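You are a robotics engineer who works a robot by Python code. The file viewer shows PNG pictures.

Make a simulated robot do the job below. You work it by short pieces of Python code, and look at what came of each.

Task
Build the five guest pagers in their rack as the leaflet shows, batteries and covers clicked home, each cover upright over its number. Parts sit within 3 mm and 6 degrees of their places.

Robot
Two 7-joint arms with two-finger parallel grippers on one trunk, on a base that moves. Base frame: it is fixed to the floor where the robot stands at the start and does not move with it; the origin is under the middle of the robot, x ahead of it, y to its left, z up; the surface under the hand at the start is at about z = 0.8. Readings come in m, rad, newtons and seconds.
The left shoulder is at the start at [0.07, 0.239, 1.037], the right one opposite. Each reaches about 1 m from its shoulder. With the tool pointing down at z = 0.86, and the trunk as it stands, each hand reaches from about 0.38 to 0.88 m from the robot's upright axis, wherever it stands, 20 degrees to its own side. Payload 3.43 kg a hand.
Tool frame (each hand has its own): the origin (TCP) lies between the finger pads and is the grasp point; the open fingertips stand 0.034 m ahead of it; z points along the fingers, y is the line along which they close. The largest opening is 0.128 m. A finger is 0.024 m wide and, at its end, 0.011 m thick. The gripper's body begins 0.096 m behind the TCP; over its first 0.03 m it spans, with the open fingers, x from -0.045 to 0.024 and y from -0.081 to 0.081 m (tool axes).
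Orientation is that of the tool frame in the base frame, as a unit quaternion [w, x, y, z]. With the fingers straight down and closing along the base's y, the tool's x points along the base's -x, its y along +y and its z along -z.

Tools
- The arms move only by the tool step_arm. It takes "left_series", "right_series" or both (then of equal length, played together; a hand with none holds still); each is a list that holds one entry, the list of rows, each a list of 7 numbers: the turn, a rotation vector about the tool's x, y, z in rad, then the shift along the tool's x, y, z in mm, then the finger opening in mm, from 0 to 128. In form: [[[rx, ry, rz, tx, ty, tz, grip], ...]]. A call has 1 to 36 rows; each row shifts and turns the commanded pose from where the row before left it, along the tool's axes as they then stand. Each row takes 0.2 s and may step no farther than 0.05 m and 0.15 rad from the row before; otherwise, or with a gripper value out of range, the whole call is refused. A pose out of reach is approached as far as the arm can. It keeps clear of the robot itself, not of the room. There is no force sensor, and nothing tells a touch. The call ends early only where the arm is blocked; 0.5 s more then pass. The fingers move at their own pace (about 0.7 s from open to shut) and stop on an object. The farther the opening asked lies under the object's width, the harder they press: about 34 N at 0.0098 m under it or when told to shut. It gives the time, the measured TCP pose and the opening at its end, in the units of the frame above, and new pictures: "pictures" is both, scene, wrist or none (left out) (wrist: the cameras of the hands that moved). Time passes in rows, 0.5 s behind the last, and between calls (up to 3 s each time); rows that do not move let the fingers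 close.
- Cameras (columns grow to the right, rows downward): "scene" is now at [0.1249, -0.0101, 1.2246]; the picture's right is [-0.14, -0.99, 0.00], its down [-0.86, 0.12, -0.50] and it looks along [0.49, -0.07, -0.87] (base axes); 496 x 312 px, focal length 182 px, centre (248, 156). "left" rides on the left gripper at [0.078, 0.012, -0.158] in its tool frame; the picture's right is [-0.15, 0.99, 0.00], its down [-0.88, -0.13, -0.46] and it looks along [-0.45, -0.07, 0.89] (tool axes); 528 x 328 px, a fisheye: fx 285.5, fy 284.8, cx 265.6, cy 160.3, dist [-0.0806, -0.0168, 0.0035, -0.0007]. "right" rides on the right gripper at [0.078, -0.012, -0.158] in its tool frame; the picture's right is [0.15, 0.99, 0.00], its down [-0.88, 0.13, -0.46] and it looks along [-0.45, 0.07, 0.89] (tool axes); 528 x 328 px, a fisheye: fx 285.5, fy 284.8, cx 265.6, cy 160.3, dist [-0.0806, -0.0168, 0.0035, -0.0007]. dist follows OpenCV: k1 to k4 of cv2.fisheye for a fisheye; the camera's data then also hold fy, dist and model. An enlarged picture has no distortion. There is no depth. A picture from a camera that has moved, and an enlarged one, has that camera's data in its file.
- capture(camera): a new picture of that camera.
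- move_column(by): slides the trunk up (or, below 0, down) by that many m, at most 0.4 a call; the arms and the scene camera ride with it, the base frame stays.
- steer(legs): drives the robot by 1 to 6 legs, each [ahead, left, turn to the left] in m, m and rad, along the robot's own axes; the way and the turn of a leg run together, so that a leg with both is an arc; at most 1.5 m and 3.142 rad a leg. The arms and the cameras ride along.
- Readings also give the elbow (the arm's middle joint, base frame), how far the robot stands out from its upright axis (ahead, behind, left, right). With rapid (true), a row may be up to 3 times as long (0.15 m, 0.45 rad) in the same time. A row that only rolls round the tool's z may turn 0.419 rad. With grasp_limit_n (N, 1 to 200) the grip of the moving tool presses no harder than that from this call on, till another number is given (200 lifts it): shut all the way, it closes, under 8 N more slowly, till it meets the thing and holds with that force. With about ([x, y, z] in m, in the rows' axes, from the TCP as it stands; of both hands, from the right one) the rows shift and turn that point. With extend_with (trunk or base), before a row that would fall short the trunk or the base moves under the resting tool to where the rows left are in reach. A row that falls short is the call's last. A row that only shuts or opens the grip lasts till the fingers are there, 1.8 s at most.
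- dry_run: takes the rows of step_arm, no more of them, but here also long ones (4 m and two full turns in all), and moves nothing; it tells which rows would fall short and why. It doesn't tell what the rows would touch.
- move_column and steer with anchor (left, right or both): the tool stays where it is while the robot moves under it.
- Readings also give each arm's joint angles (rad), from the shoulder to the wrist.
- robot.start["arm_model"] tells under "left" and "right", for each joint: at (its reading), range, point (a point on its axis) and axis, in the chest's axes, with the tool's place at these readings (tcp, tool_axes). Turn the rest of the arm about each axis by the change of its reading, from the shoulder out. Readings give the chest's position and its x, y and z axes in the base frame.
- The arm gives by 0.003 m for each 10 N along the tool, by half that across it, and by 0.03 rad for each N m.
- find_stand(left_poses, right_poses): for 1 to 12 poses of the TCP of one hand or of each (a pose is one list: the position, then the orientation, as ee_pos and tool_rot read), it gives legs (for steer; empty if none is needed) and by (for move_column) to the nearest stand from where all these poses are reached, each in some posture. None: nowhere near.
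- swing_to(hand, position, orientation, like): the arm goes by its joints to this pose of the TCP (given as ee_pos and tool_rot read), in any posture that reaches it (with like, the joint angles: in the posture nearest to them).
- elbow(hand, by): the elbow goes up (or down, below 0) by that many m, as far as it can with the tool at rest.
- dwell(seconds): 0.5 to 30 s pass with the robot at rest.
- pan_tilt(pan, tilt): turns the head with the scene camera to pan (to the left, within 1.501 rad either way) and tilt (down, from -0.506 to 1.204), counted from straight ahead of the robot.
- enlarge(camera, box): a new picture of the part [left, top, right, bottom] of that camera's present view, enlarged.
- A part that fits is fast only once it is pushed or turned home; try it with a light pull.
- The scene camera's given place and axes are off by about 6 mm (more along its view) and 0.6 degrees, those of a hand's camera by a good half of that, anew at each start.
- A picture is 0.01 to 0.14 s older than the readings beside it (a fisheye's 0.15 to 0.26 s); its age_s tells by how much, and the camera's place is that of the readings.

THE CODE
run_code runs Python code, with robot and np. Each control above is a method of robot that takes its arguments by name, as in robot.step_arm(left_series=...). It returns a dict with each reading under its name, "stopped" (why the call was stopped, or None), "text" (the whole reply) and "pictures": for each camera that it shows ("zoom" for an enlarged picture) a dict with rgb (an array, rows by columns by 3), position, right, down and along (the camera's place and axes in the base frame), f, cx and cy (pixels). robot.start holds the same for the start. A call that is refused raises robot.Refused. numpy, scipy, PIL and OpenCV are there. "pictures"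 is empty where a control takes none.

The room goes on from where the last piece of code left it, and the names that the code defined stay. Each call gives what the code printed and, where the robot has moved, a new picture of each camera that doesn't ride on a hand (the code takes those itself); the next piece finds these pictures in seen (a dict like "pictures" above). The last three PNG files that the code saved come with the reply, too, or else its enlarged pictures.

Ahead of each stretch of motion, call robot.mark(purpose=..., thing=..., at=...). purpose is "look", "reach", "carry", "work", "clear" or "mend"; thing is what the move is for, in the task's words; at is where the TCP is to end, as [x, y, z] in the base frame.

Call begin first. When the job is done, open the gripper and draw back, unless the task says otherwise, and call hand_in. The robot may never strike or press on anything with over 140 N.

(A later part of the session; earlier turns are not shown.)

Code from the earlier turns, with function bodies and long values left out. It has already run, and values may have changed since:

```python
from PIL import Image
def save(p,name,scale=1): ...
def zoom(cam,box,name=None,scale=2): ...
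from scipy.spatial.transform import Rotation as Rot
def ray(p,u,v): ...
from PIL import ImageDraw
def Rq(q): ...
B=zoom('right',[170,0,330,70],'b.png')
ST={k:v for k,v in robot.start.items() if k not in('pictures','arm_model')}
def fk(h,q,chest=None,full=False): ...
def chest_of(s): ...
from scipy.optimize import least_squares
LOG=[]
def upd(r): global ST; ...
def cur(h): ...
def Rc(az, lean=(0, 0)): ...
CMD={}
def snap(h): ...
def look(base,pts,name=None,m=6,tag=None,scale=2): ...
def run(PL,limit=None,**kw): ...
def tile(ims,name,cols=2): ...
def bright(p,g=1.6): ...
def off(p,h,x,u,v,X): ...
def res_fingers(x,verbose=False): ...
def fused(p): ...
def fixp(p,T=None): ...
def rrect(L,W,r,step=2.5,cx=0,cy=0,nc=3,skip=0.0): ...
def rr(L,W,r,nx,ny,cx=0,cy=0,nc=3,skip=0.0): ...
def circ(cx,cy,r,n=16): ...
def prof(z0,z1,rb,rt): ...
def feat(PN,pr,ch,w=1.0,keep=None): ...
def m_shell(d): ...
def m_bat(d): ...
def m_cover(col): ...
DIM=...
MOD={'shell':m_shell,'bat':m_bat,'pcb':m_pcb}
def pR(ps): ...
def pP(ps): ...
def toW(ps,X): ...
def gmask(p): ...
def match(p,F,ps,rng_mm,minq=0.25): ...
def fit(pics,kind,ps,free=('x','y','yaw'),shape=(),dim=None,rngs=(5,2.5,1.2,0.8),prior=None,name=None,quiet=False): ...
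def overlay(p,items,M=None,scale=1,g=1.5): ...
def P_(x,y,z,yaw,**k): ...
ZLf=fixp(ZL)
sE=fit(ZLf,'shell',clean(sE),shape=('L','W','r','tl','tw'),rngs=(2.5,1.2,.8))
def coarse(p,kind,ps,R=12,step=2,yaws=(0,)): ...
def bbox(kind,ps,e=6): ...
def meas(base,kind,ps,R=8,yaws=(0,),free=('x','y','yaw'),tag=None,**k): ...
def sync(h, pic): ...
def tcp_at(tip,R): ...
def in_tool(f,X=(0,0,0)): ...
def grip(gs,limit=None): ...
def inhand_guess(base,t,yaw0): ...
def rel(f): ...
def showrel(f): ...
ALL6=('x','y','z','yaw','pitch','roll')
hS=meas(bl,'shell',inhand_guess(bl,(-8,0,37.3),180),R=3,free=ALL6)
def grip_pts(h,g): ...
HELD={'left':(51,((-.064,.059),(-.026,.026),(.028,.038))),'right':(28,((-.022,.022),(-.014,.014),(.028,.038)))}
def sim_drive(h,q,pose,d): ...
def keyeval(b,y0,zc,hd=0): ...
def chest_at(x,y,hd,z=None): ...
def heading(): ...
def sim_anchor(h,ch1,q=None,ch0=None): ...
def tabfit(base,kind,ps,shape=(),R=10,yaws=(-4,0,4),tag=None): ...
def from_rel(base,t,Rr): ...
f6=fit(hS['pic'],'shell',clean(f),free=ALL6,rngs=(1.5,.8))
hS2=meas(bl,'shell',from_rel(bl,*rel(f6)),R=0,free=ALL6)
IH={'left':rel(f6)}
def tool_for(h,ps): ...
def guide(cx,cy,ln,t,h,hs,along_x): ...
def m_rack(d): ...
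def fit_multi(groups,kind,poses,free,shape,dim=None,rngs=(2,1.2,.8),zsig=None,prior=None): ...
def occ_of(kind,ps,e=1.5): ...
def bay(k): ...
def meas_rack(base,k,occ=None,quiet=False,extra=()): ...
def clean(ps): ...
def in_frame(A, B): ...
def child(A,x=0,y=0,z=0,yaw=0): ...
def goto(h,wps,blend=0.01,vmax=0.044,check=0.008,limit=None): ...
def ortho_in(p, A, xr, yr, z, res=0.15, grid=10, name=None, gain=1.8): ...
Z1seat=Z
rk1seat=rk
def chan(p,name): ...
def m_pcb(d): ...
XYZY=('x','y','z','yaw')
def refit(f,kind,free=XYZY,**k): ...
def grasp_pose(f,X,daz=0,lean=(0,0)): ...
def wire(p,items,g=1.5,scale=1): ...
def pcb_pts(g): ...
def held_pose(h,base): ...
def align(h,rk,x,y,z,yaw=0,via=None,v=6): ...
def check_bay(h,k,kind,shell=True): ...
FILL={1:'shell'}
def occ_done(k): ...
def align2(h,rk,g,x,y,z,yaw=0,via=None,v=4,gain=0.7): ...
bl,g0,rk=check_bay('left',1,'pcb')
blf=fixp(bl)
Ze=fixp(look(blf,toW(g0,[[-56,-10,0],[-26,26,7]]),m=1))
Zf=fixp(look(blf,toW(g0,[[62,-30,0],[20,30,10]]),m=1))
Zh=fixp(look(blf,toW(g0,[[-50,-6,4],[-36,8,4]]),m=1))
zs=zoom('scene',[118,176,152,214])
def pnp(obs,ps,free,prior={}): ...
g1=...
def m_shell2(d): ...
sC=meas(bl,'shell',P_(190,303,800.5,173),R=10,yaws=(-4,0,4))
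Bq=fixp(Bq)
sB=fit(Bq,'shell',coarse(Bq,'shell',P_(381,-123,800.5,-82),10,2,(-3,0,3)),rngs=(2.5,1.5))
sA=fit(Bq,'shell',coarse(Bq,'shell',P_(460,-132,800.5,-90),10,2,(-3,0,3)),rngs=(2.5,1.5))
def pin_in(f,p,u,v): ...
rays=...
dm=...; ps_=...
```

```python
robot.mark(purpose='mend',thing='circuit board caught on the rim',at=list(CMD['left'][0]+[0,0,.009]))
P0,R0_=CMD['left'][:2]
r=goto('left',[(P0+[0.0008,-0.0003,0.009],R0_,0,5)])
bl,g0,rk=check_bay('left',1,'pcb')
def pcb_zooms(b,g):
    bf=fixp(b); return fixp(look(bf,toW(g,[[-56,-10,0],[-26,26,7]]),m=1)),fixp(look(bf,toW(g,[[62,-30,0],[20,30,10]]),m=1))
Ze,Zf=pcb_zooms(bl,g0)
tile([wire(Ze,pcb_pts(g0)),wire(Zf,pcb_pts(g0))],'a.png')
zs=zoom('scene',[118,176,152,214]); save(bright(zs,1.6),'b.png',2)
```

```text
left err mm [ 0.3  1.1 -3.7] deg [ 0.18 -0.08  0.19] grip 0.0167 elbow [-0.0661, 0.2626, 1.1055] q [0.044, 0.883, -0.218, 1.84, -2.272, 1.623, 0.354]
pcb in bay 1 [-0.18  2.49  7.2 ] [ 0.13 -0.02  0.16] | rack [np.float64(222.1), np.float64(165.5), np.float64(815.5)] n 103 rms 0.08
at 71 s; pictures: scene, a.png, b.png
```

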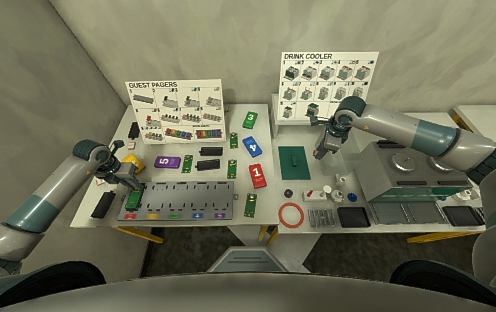

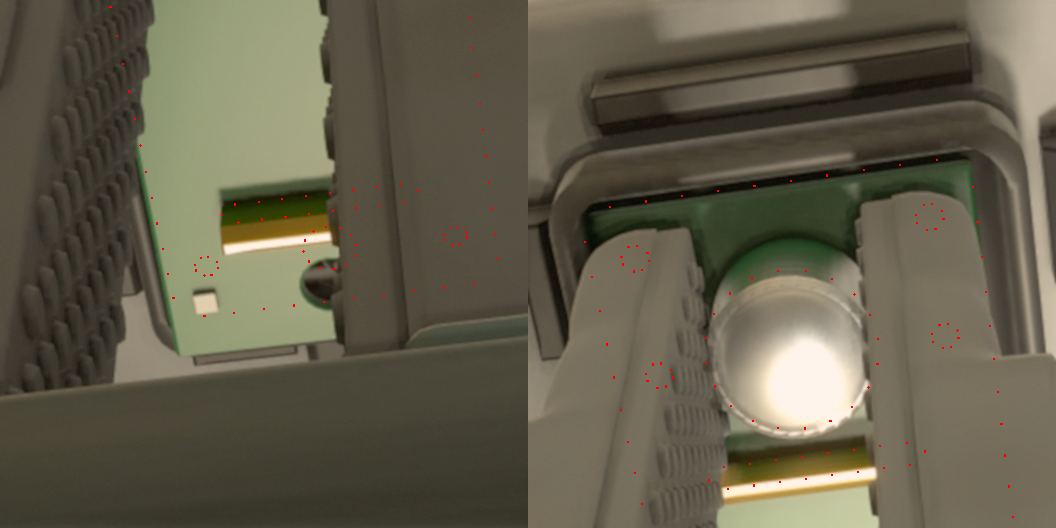

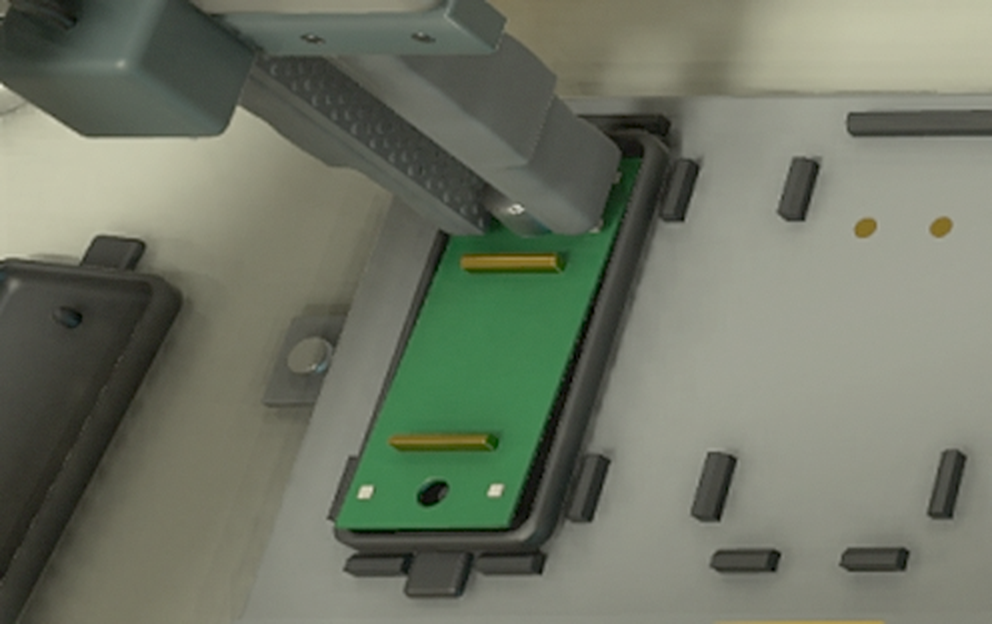

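```python
print(CMD['left'][0],cur('left')[0])
r=upd(robot.dwell(seconds=0.5)); print(cur('left')[0],ST['left_joint angles'],ST['chest position'],ST['t'])
bl,g0,rk=check_bay('left',1,'pcb')
for s in LOG[-12:]: 
    P,Rt=fk('left',s['left_joint angles'],chest_of(s)); print(s['t'],s['left_ee_pos'],P,s['left_joint angles'],s['chest position'],np.array(s['chest axes'])[2,:2])
```

```text
[0.2587 0.1673 0.867 ] [0.259  0.1684 0.8633]
[0.259  0.1685 0.8636] [0.044, 0.883, -0.218, 1.841, -2.271, 1.621, 0.354] [-0.1835, -0.3031, 1.3802] 71.1
pcb in bay 1 [-0.13  2.42  7.98] [ 0.06 -0.02  0.15] | rack [np.float64(222.1), np.float64(165.6), np.float64(814.9)] n 102 rms 0.08
51.9 [0.2159, 0.1683, 0.8533] [0.2142 0.1693 0.8564] [0.372, 0.988, -0.824, 1.538, -2.094, 1.208, -2.744] [-0.2656, -0.3018, 1.4522] [ 0.0026 -0.0001]
52.5 [0.216, 0.1673, 0.8522] [0.2142 0.169  0.8548] [0.372, 0.986, -0.827, 1.538, -2.101, 1.208, -2.738] [-0.2653, -0.3017, 1.4521] [0.0028 0.    ]
58.5 [0.3427, 0.336, 0.95] [0.3403 0.3352 0.9541] [0.667, 0.799, -0.375, 0.894, -2.276, 1.51, -0.426] [-0.2654, -0.3017, 1.4524] [0.0038 0.0005]
60.6 [0.4259, 0.3353, 0.9507] [0.423  0.3351 0.9529] [0.668, 0.798, -0.377, 0.89, -2.278, 1.511, -0.419] [-0.1821, -0.3021, 1.452] [0.0033 0.0005]
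62.0 [0.4267, 0.3346, 0.8777] [0.4243 0.3352 0.8815] [0.67, 0.799, -0.38, 0.89, -2.276, 1.511, -0.417] [-0.1808, -0.302, 1.3803] [0.0041 0.0006]
63.7 [0.438, 0.3523, 0.8402] [0.4353 0.3533 0.8433] [0.785, 0.716, -0.407, 0.574, -2.337, 1.377, -0.361] [-0.1809, -0.3022, 1.3804] [0.004  0.0004]
64.8 [0.438, 0.3524, 0.8403] [0.4359 0.3533 0.8435] [0.787, 0.716, -0.407, 0.571, -2.335, 1.374, -0.363] [-0.1814, -0.3026, 1.3799] [0.0036 0.0004]
67.5 [0.2606, 0.163, 0.8737] [0.2583 0.1623 0.8758] [0.052, 0.883, -0.213, 1.871, -2.269, 1.651, 0.372] [-0.1823, -0.3031, 1.3801] [0.003  0.0003]
68.7 [0.258, 0.1692, 0.868] [0.2558 0.1691 0.8688] [0.038, 0.888, -0.206, 1.848, -2.26, 1.627, 0.351] [-0.1824, -0.3032, 1.3801] [0.0029 0.0002]
69.7 [0.2587, 0.168, 0.8617] [0.256  0.168  0.8637] [0.04, 0.881, -0.216, 1.834, -2.274, 1.614, 0.347] [-0.1842, -0.3051, 1.3808] [ 0.002 -0.001]
70.6 [0.259, 0.1684, 0.8633] [0.2559 0.1685 0.8647] [0.044, 0.883, -0.218, 1.84, -2.272, 1.623, 0.354] [-0.1836, -0.3032, 1.3801] [0.003  0.0002]
71.1 [0.259, 0.1685, 0.8636] [0.2564 0.1679 0.865 ] [0.044, 0.883, -0.218, 1.841, -2.271, 1.621, 0.354] [-0.1835, -0.3031, 1.3802] [0.003  0.0002]
at 71 s; pictures: scene, 277_zoom.png, 278_zoom.png
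```

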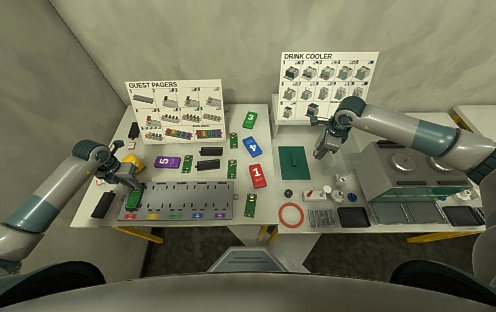

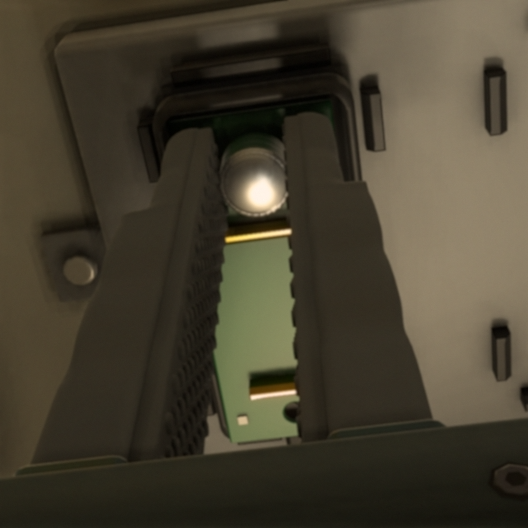

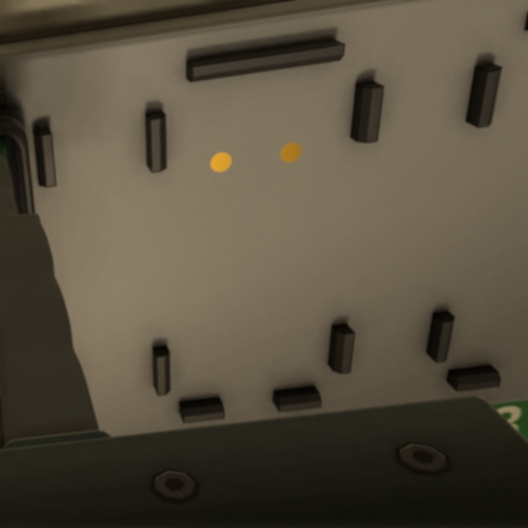

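```python
def nudge(h,d,rot=None,about=None,v=4,g=None):
    P0,R0_,g0_=CMD[h]; d=np.array(d,float)/1000; R1=R0_; P1=P0+d
    if rot is not None:
        dR=Rot.from_rotvec(np.radians(rot)); R1=dR*R0_; c=P0+R0_.apply(np.array(about if about is not None else (0,0,34))/1000); P1=c+dR.apply(P0-c)+d
    return goto(h,[(P1,R1,g0_ if g is None else g,v)])
def pcb_pnp(Ze,Zf,g,guess):
    # pad centre, near corner and the two far corners, refined from a guess by local search
    return pnp([(Ze,*guess[0],(-42,16,1.8)),(Ze,*guess[1],(-50,21,1.6)),(Zf,*guess[2],(50,21,1.6)),(Zf,*guess[3],(50,-21,1.6)),(Zf,*guess[4],(36,0,14.2))],g,ALL6,prior={'roll':.3})
g1=pcb_pnp(Ze,Zf,g0,[(205,302),(178,356),(60,215),(440,164),(263,358)]); g1['pic']=Ze; IH['left']=rel(g1); showrel(g1); print(in_frame(rk,g1))
r=nudge('left',(0.7,-2.0,0))
bl,g0,rk=check_bay('left',1,'pcb')
Ze,Zf=pcb_zooms(bl,g0)
tile([wire(Ze,pcb_pts(g0)),wire(Zf,pcb_pts(g0))],'a.png')
zs=zoom('scene',[118,176,152,214]); save(bright(zs,1.6),'b.png',2)
```

```text
pnp rms 0.21
  in tool [-38.32  -0.1   39.56] ypr [-0.02  4.19 -0.43]
(array([-1.9251,  2.4659,  9.1625]), array([-0.0993,  4.5411, -0.4669]))
left err mm [-1.2  0.7 -3.8] deg [ 0.3  -0.08  0.07] grip 0.0167 elbow [-0.0697, 0.2607, 1.102] q [0.045, 0.881, -0.222, 1.843, -2.274, 1.625, 0.356]
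pcb in bay 1 [-2.05  2.21  9.69] [-0.14  4.54 -0.34] | rack [np.float64(221.5), np.float64(164.4), np.float64(815.2)] n 107 rms 0.06
at 72 s; pictures: scene, a.png, b.png
```

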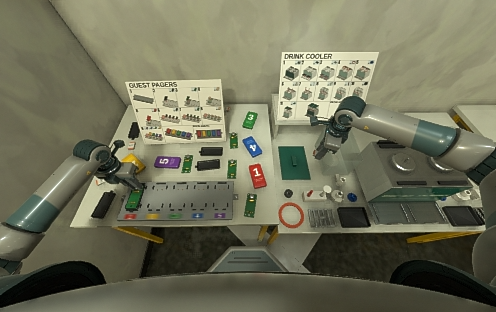

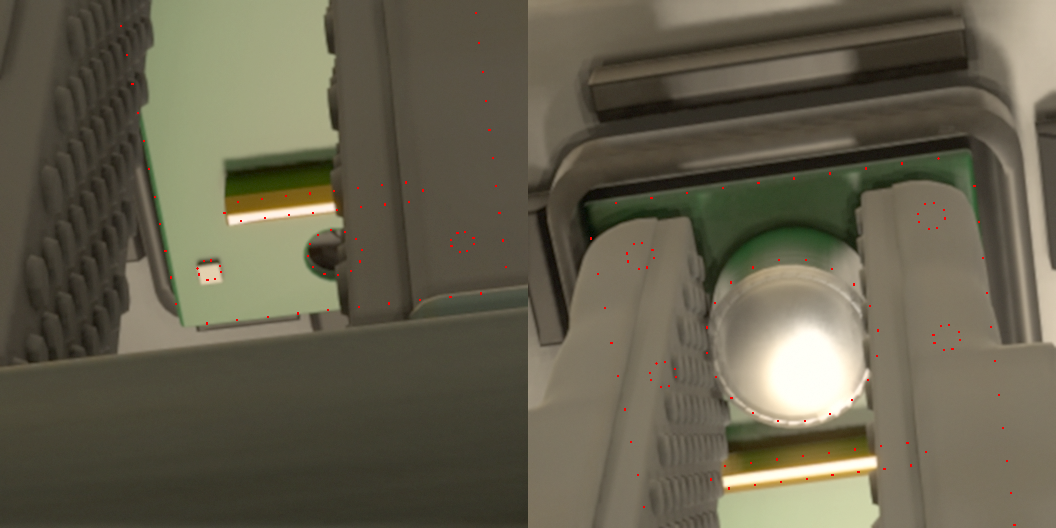

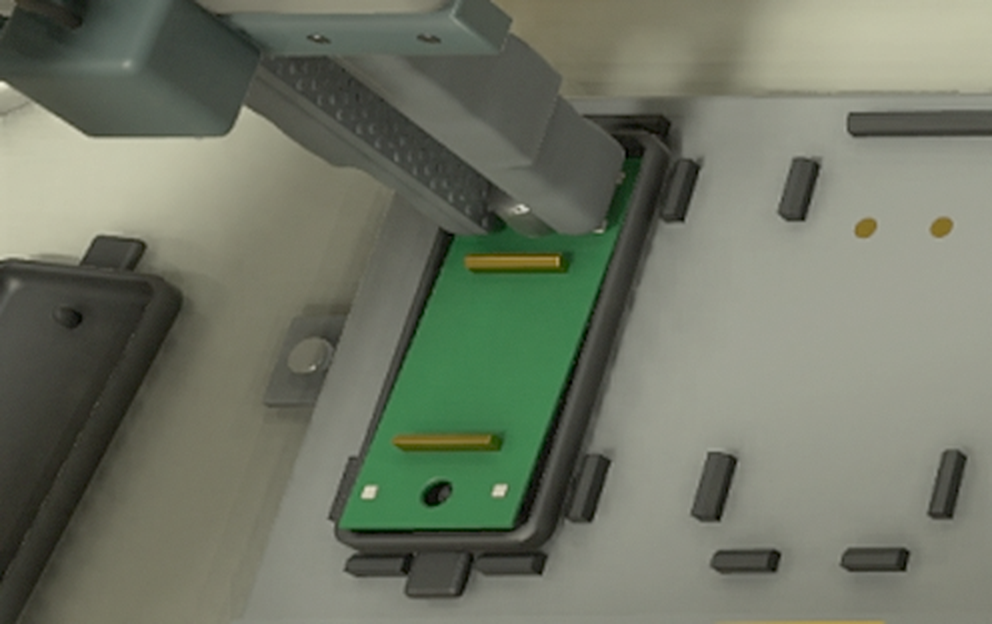

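```python
def ortho_ov(p,A,xr,yr,z,items,res=0.08,grid=5,gain=1.8):
    I=ortho_in(p,A,xr,yr,z,res,grid,None,gain); d=ImageDraw.Draw(I)
    for X,col in items:
        for a,b,_ in (np.asarray(X)-pP(A))@pR(A).as_matrix()*1000:
            u,v=(yr[1]-b)/res,(xr[1]-a)/res; d.ellipse([u-1,v-1,u+1,v+1],fill=col)
    return I
def outline(g,L,W,r=0.01,z=0): P,_=rr(L,W,r,50,22); return toW(g,np.c_[P,np.full(len(P),z)])
it=[(outline(g0,100,42),(0,255,0)),(outline(child(rk,-1.2,.55),104.5,44.5,3.2),(255,0,0)),(outline(child(rk,-1.2,.55),109.4,50.8,5.8),(255,255,0))]
tile([ortho_ov(Zf,rk,(30,66),(-35,35),11.5,it,0.07),ortho_ov(Z1seat,rk1seat,(30,66),(-35,35),11.5,[(outline(child(rk1seat,-1.2,.55),104.5,44.5,3.2),(255,0,0)),(outline(child(rk1seat,-1.2,.55),109.4,50.8,5.8),(255,255,0))],0.07)],'a.png',1)
```

```text
at 72 s; pictures: a.png
```

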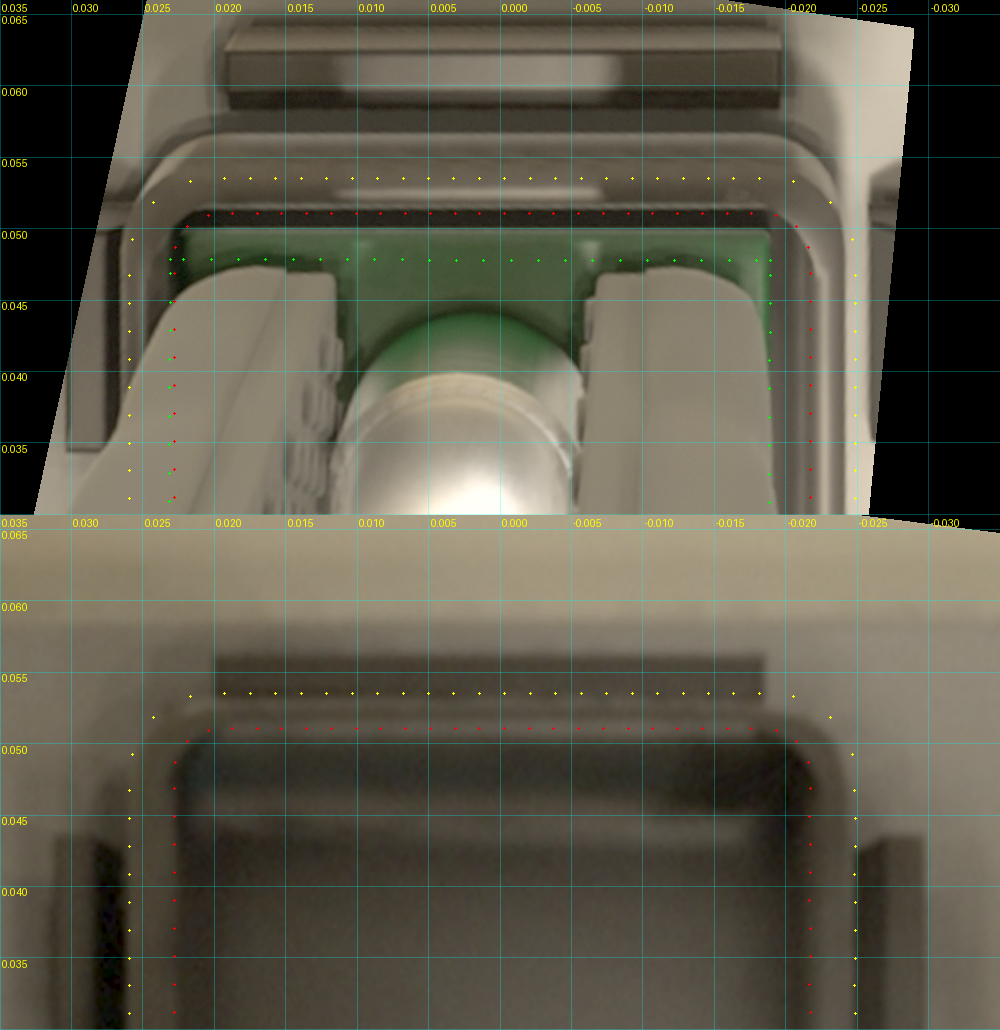

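```python
def steps(h,seq,limit=None):
    # seq of (shift mm in base axes, rotation deg in base axes or None, rows[, grip]); turns about the fingertips
    P,R,g=CMD[h]; poses=[]
    for s in seq:
        d,rot,n=s[:3]; g1=s[3] if len(s)>3 else g; d=np.array(d,float)/1000; c=P+R.apply([0,0,0.032])
        for k in range(1,n+1):
            dR=Rot.from_rotvec(np.radians(rot if rot is not None else (0,0,0))*k/n); poses.append((c+dR.apply(P-c)+d*k/n,dR*R,g1))
        P,R,g=poses[-1]
    return run({h:poses},limit)
robot.mark(purpose='carry',thing='circuit board into shell 1',at=list(CMD['left'][0]-[0,0,.009]))
r=steps('left',[((0.3,-1.8,0),None,2),((0,0,-8.5),(0,-4.5,0),4)])
bl,g0,rk=check_bay('left',1,'pcb')
Ze,Zf=pcb_zooms(bl,g0)
tile([wire(Ze,pcb_pts(g0)),wire(Zf,pcb_pts(g0))],'a.png')
zs=zoom('scene',[118,176,152,214]); save(bright(zs,1.6),'b.png',2)
```

```text
left err mm [-0.1  1.6  1.8] deg [ 0.29 -0.05 -0.03] grip 0.0167 elbow [-0.0845, 0.2656, 1.1077] q [-0.021, 0.888, -0.188, 1.885, -2.309, 1.539, 0.367]
pcb in bay 1 [-1.22 -0.92  4.74] [-0.27  0.6  -0.29] | rack [np.float64(222.6), np.float64(166.1), np.float64(813.1)] n 89 rms 0.08
at 73 s; pictures: scene, a.png, b.png
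```

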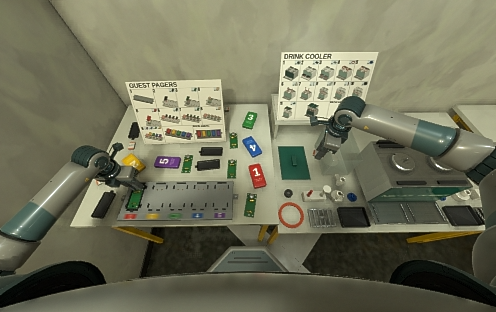

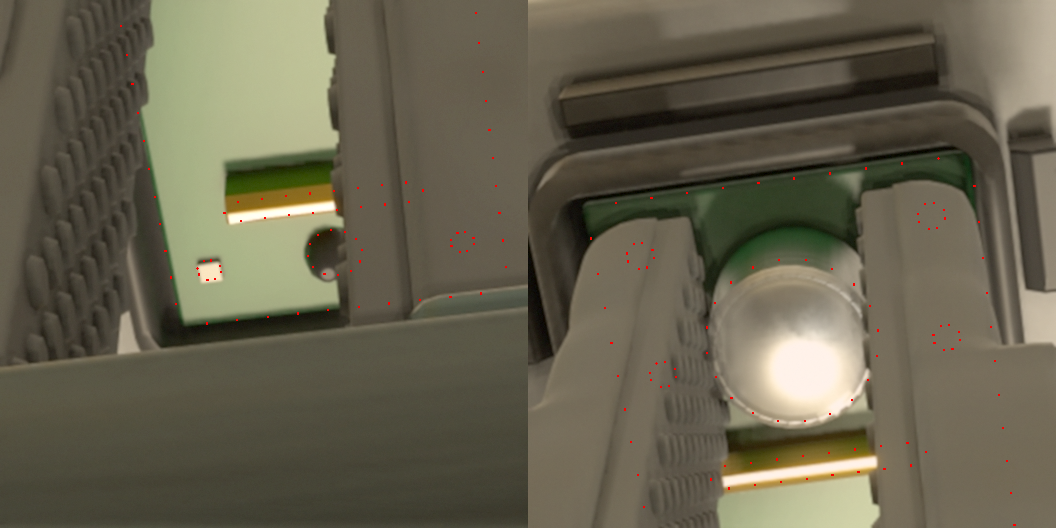

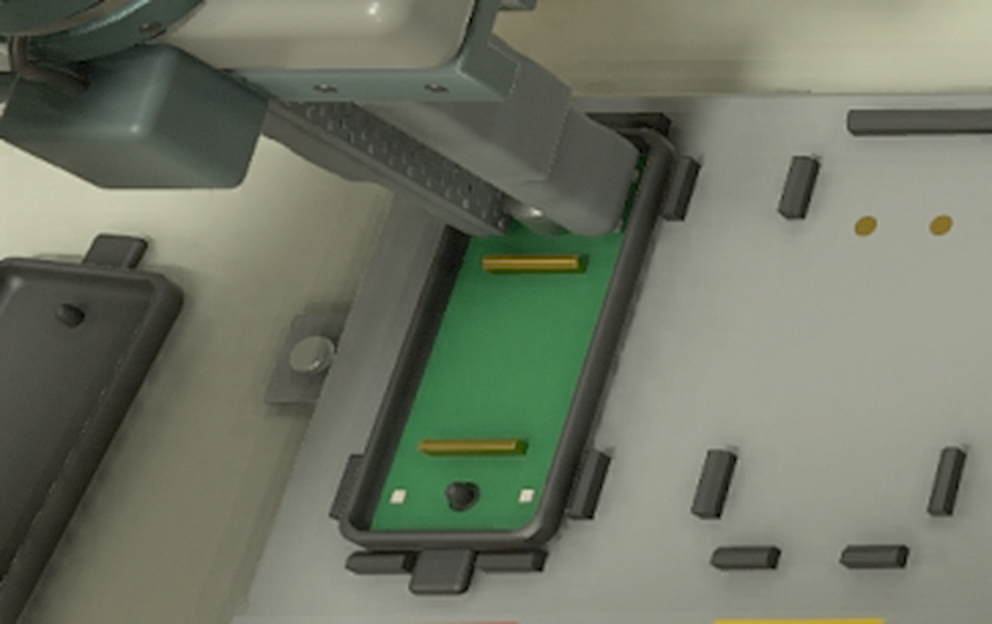

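```python
robot.mark(purpose='clear',thing='circuit board in shell 1',at=list(cur('left')[0]+[0,0,.03]))
grip({'left':23}); HELD['left']=(0,None); FILL[1]='pcb'
P0,R0_=cur('left'); CMD['left']=(P0,R0_,23)
r=goto('left',[(P0+[0,0,.014],R0_,26),(P0+[-0.012,0.003,.04],Rc(-3),50)],vmax=0.025)
bl=snap('left')
pb=meas(bl,'pcb',child(bay(1),-1.2,0,3),R=3,free=XYZY)
rk=meas_rack(bl,1,occ_of('shell',bay(1),0.5)); print(in_frame(rk,pb))
bt1=meas(bl,'bat',P_(300,355,800.5,-62),R=12,yaws=(-6,-3,0,3,6))
tile([pb['img'],rk['img'],bt1['img']],'a.png')
```

```text
left grip 0.0221
left err mm [ 1.3 -1.  -0.5] deg [ 0.11 -0.35  0.25] grip 0.026 elbow [-0.0812, 0.2774, 1.1213] q [-0.002, 0.937, -0.169, 1.943, -2.224, 1.651, 0.356]
pcb {'x': 218.0, 'y': 169.83, 'z': 805.32, 'yaw': 0.13, 'pitch': 0.0, 'roll': 0.0, 'n': 20.0, 'rms': 0.11} of 22 {}
rack {'x': 223.22, 'y': 165.62, 'z': 815.17, 'yaw': 0.09, 'pitch': -0.33, 'roll': 0.02, 'n': 156.0, 'rms': 0.13} of 171 {}
(array([-5.2717,  4.2123, -9.8176]), array([ 0.0467,  0.3348, -0.0217]))
bat {'x': 303.36, 'y': 353.48, 'z': 800.5, 'yaw': -58.64, 'n': 60.0, 'rms': 0.07} of 60 {}
at 80 s; pictures: scene, a.png
```

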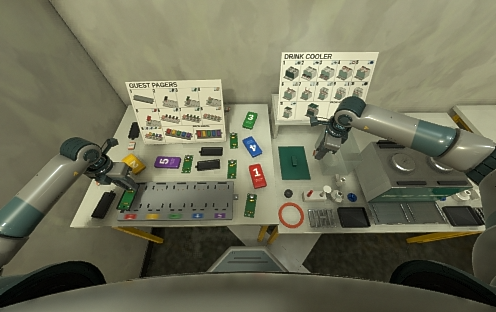

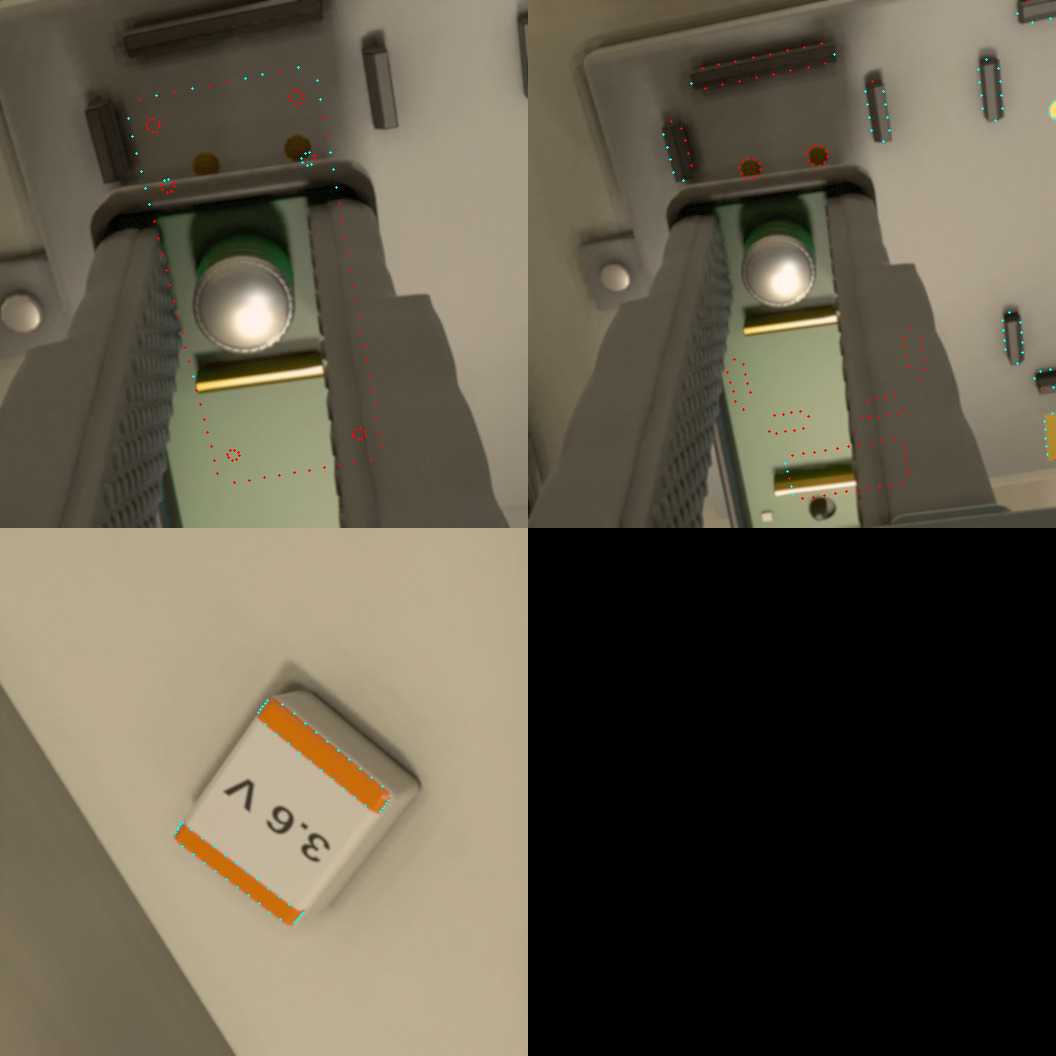

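```python
blf=fixp(bl); gg=from_rel(bl,np.array([-.036,0,.041]),Rot.from_euler('x',180,degrees=True))
Zw=fixp(look(blf,bbox('shell',gg,4),m=2)); Ze,Zf=pcb_zooms(bl,gg)
tile([bright(Zw,1.7),wire(Ze,pcb_pts(gg)),wire(Zf,pcb_pts(gg))],'a.png')
zs=zoom('scene',[108,170,150,214]); save(bright(zs,1.6),'b.png',2)
```

```text
at 84 s; pictures: a.png, b.png
```

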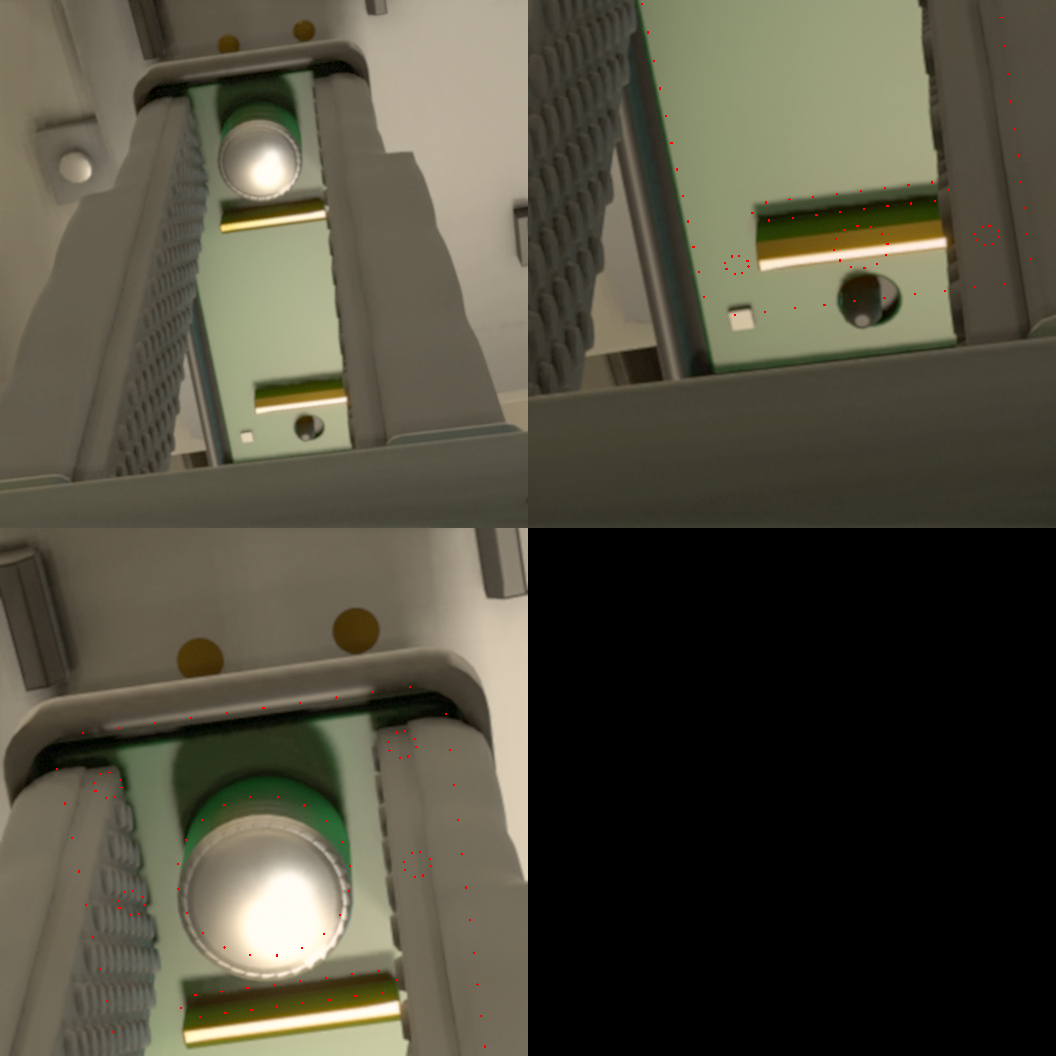

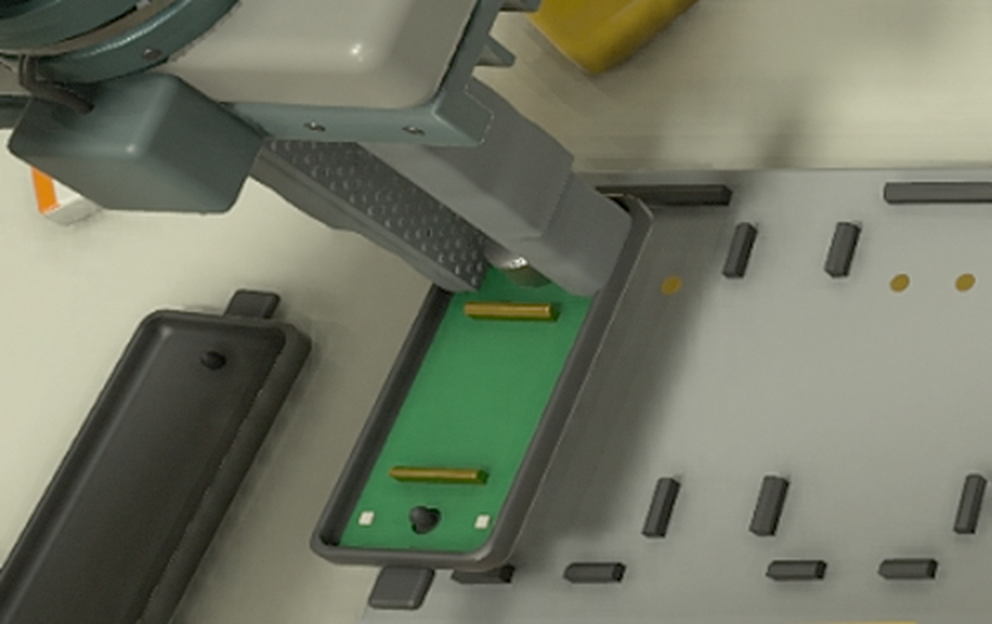

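```python
g1=pnp([(Ze,213,318,(-42,16,1.8)),(Ze,341,299,(-41.8,0,1.6)),(Zf,265,368,(36,0,14.2)),(Zf,186,519,(17.2,12.1,6.6)),(Zf,372,186,(50,-12,1.6))][:4]+[(Ze,233,271,(-31.9,12.1,6.6))],gg,ALL6,prior={'roll':.2}); g1['pic']=Ze; showrel(g1)
o,d=pin_in(g1,Ze,334,321); print('pin ray in board frame',[(o+d*(z_-o[2])/d[2]).round(1) for z_ in (5,7,9)])
t,Rr=rel(g1); tS=t+Rr.apply([0,0,-0.0025]); tS[1]=0.0; IH['left']=(tS,Rr)
gS=held_pose('left',bl)
it=[(outline(gS,104.5,45,3.2,10.5),(255,0,0)),(outline(gS,109.4,50.8,5.8,9),(255,255,0))]
tile([wire(Ze,it+pcb_pts(g1)),wire(Zf,it+pcb_pts(g1))],'a.png')
robot.mark(purpose='mend',thing='shell with board back into bay 1',at=list(P0))
sync('left',Ze); CMD['left']=CMD['left'][:2]+(50,)
Pt,Rt_=tool_for('left',child(rk,0,0,9)); print(Pt,P0,np.degrees((Rt_*R0_.inv()).as_rotvec()))
r=goto('left',[(Pt+[0,0,.012],Rt_,50),(Pt,Rt_,50,7)],vmax=0.02)
bl,gS,rk=check_bay('left',1,'shell',shell=False)
Ze,Zf=pcb_zooms(bl,gS); it=[(outline(gS,104.5,45,3.2,10.5),(255,0,0)),(outline(gS,109.4,50.8,5.8,9),(255,255,0))]
tile([wire(Ze,it),wire(Zf,it)],'c.png')
zs=zoom('scene',[118,176,152,214]); save(bright(zs,1.6),'b.png',2)
```

```text
pnp rms 0.09
  in tool [-37.39   0.38  35.07] ypr [0.36 3.67 0.11]
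pin ray in board frame [array([-42.2,   1.1,   5. ]), array([-40.8,   1. ,   7. ]), array([-39.3,   0.8,   9. ])]
[0.258  0.1655 0.8643] [0.2566 0.1651 0.8561] [-0.1878  0.1198  0.0623]
left err mm [ 1.   0.1 -3.2] deg [-0.27  0.11  0.04] grip 0.0261 elbow [-0.0868, 0.2645, 1.1046] q [-0.019, 0.887, -0.182, 1.885, -2.3, 1.546, 0.361]
shell in bay 1 [ 0.66 -0.17  7.94] [ 0.1  -0.27 -0.19] | rack [np.float64(222.8), np.float64(165.9), np.float64(814.1)] n 89 rms 0.07
at 91 s; pictures: scene, a.png, c.png, b.png
```

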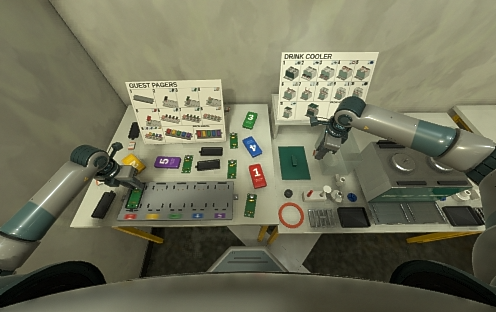

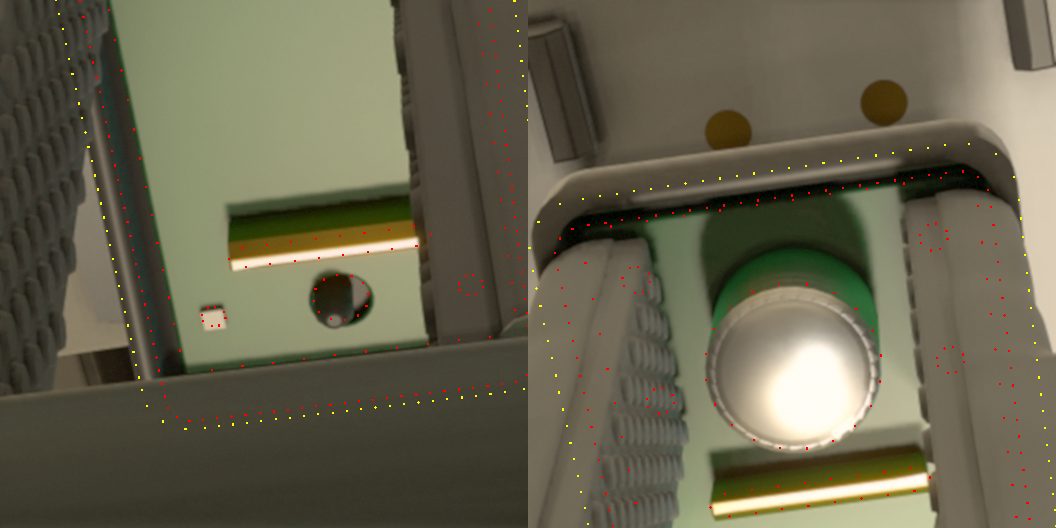

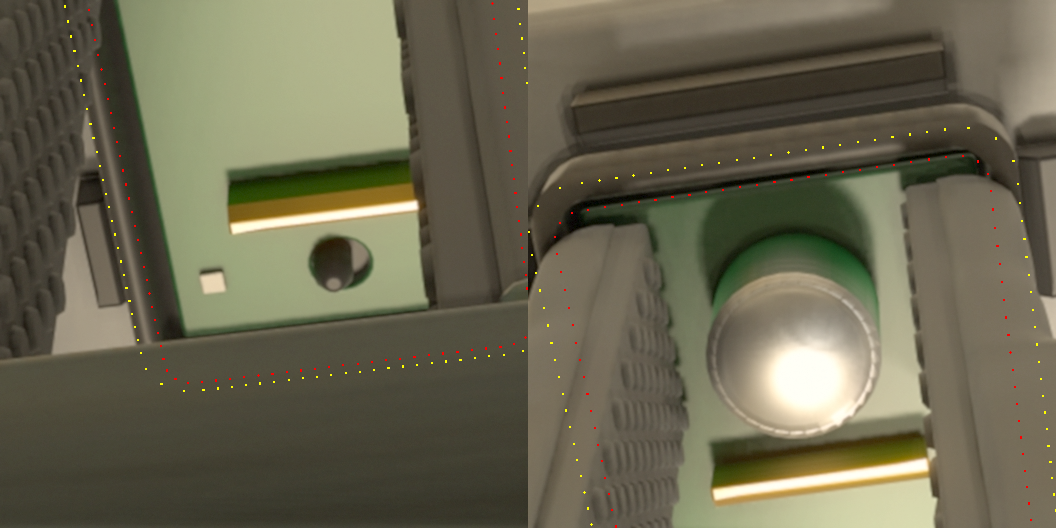

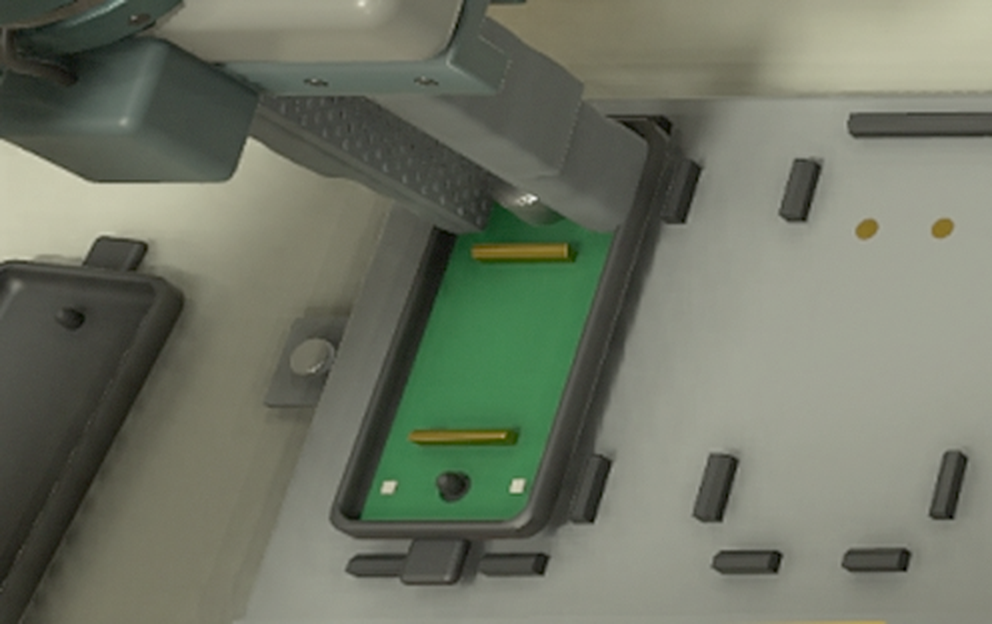

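```python
r=steps('left',[((-1.3,0.1,-1),None,1),((0,0,-6),None,2),((0,0,0),None,1)])
bl,gS,rk=check_bay('left',1,'shell',shell=False)
zs=zoom('scene',[118,176,152,214]); save(bright(zs,1.6),'b.png',2)
Ze,Zf=pcb_zooms(bl,gS); it=[(outline(gS,104.5,45,3.2,10.5),(255,0,0)),(outline(gS,109.4,50.8,5.8,9),(255,255,0))]
tile([wire(Ze,it),wire(Zf,it)],'c.png')
```

```text
left err mm [-0.6  0.2 -1.3] deg [-0.27  0.11  0.04] grip 0.0261 elbow [-0.0873, 0.2625, 1.1033] q [-0.024, 0.883, -0.187, 1.878, -2.307, 1.536, 0.36]
shell in bay 1 [-1.15 -0.56  2.37] [ 0.13 -0.15 -0.1 ] | rack [np.float64(221.8), np.float64(166.2), np.float64(814.2)] n 88 rms 0.07
at 98 s; pictures: scene, b.png, c.png
```

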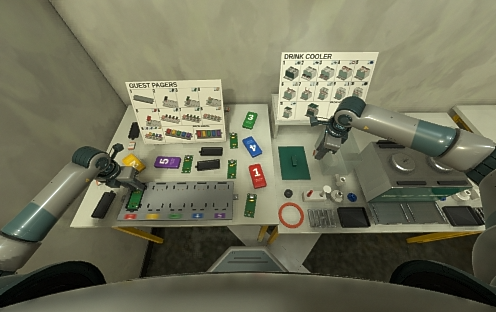

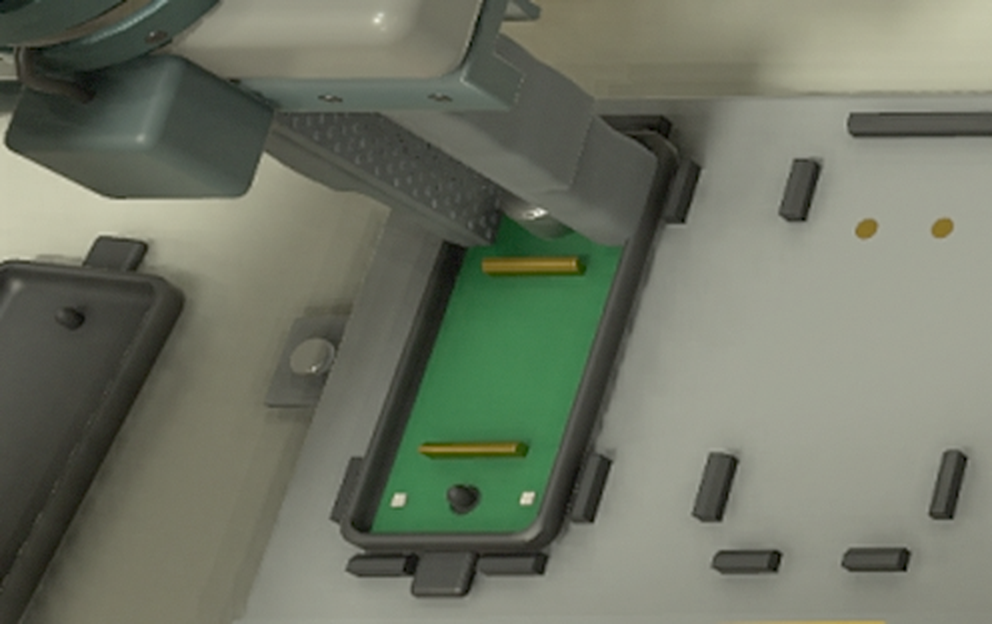

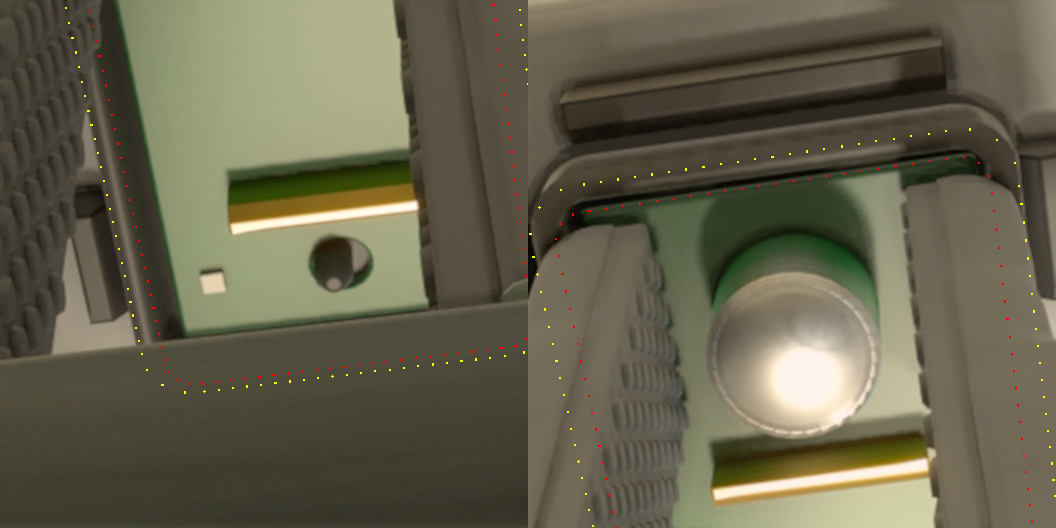

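```python
robot.mark(purpose='clear',thing='shell and board in bay 1',at=list(cur('left')[0]+[0,0,.025]))
grip({'left':20})
r=steps('left',[((0,0,5),None,1),((0,0,10),None,1),((0,0,10),None,1)])
bl=snap('left')
zs=zoom('scene',[118,176,152,214]); save(bright(zs,1.6),'b.png',2)
Zw=fixp(look(fixp(bl),bbox('shell',bay(1),8),m=2)); save(bright(Zw,1.6),'a.png',2)
```

```text
left grip 0.0195
left err mm [-1.9 -1.3 -2. ] deg [0.07 0.11 0.05] grip 0.02 elbow [-0.0878, 0.2716, 1.1131] q [-0.023, 0.909, -0.169, 1.929, -2.279, 1.574, 0.387]
at 100 s; pictures: scene, b.png, a.png
```

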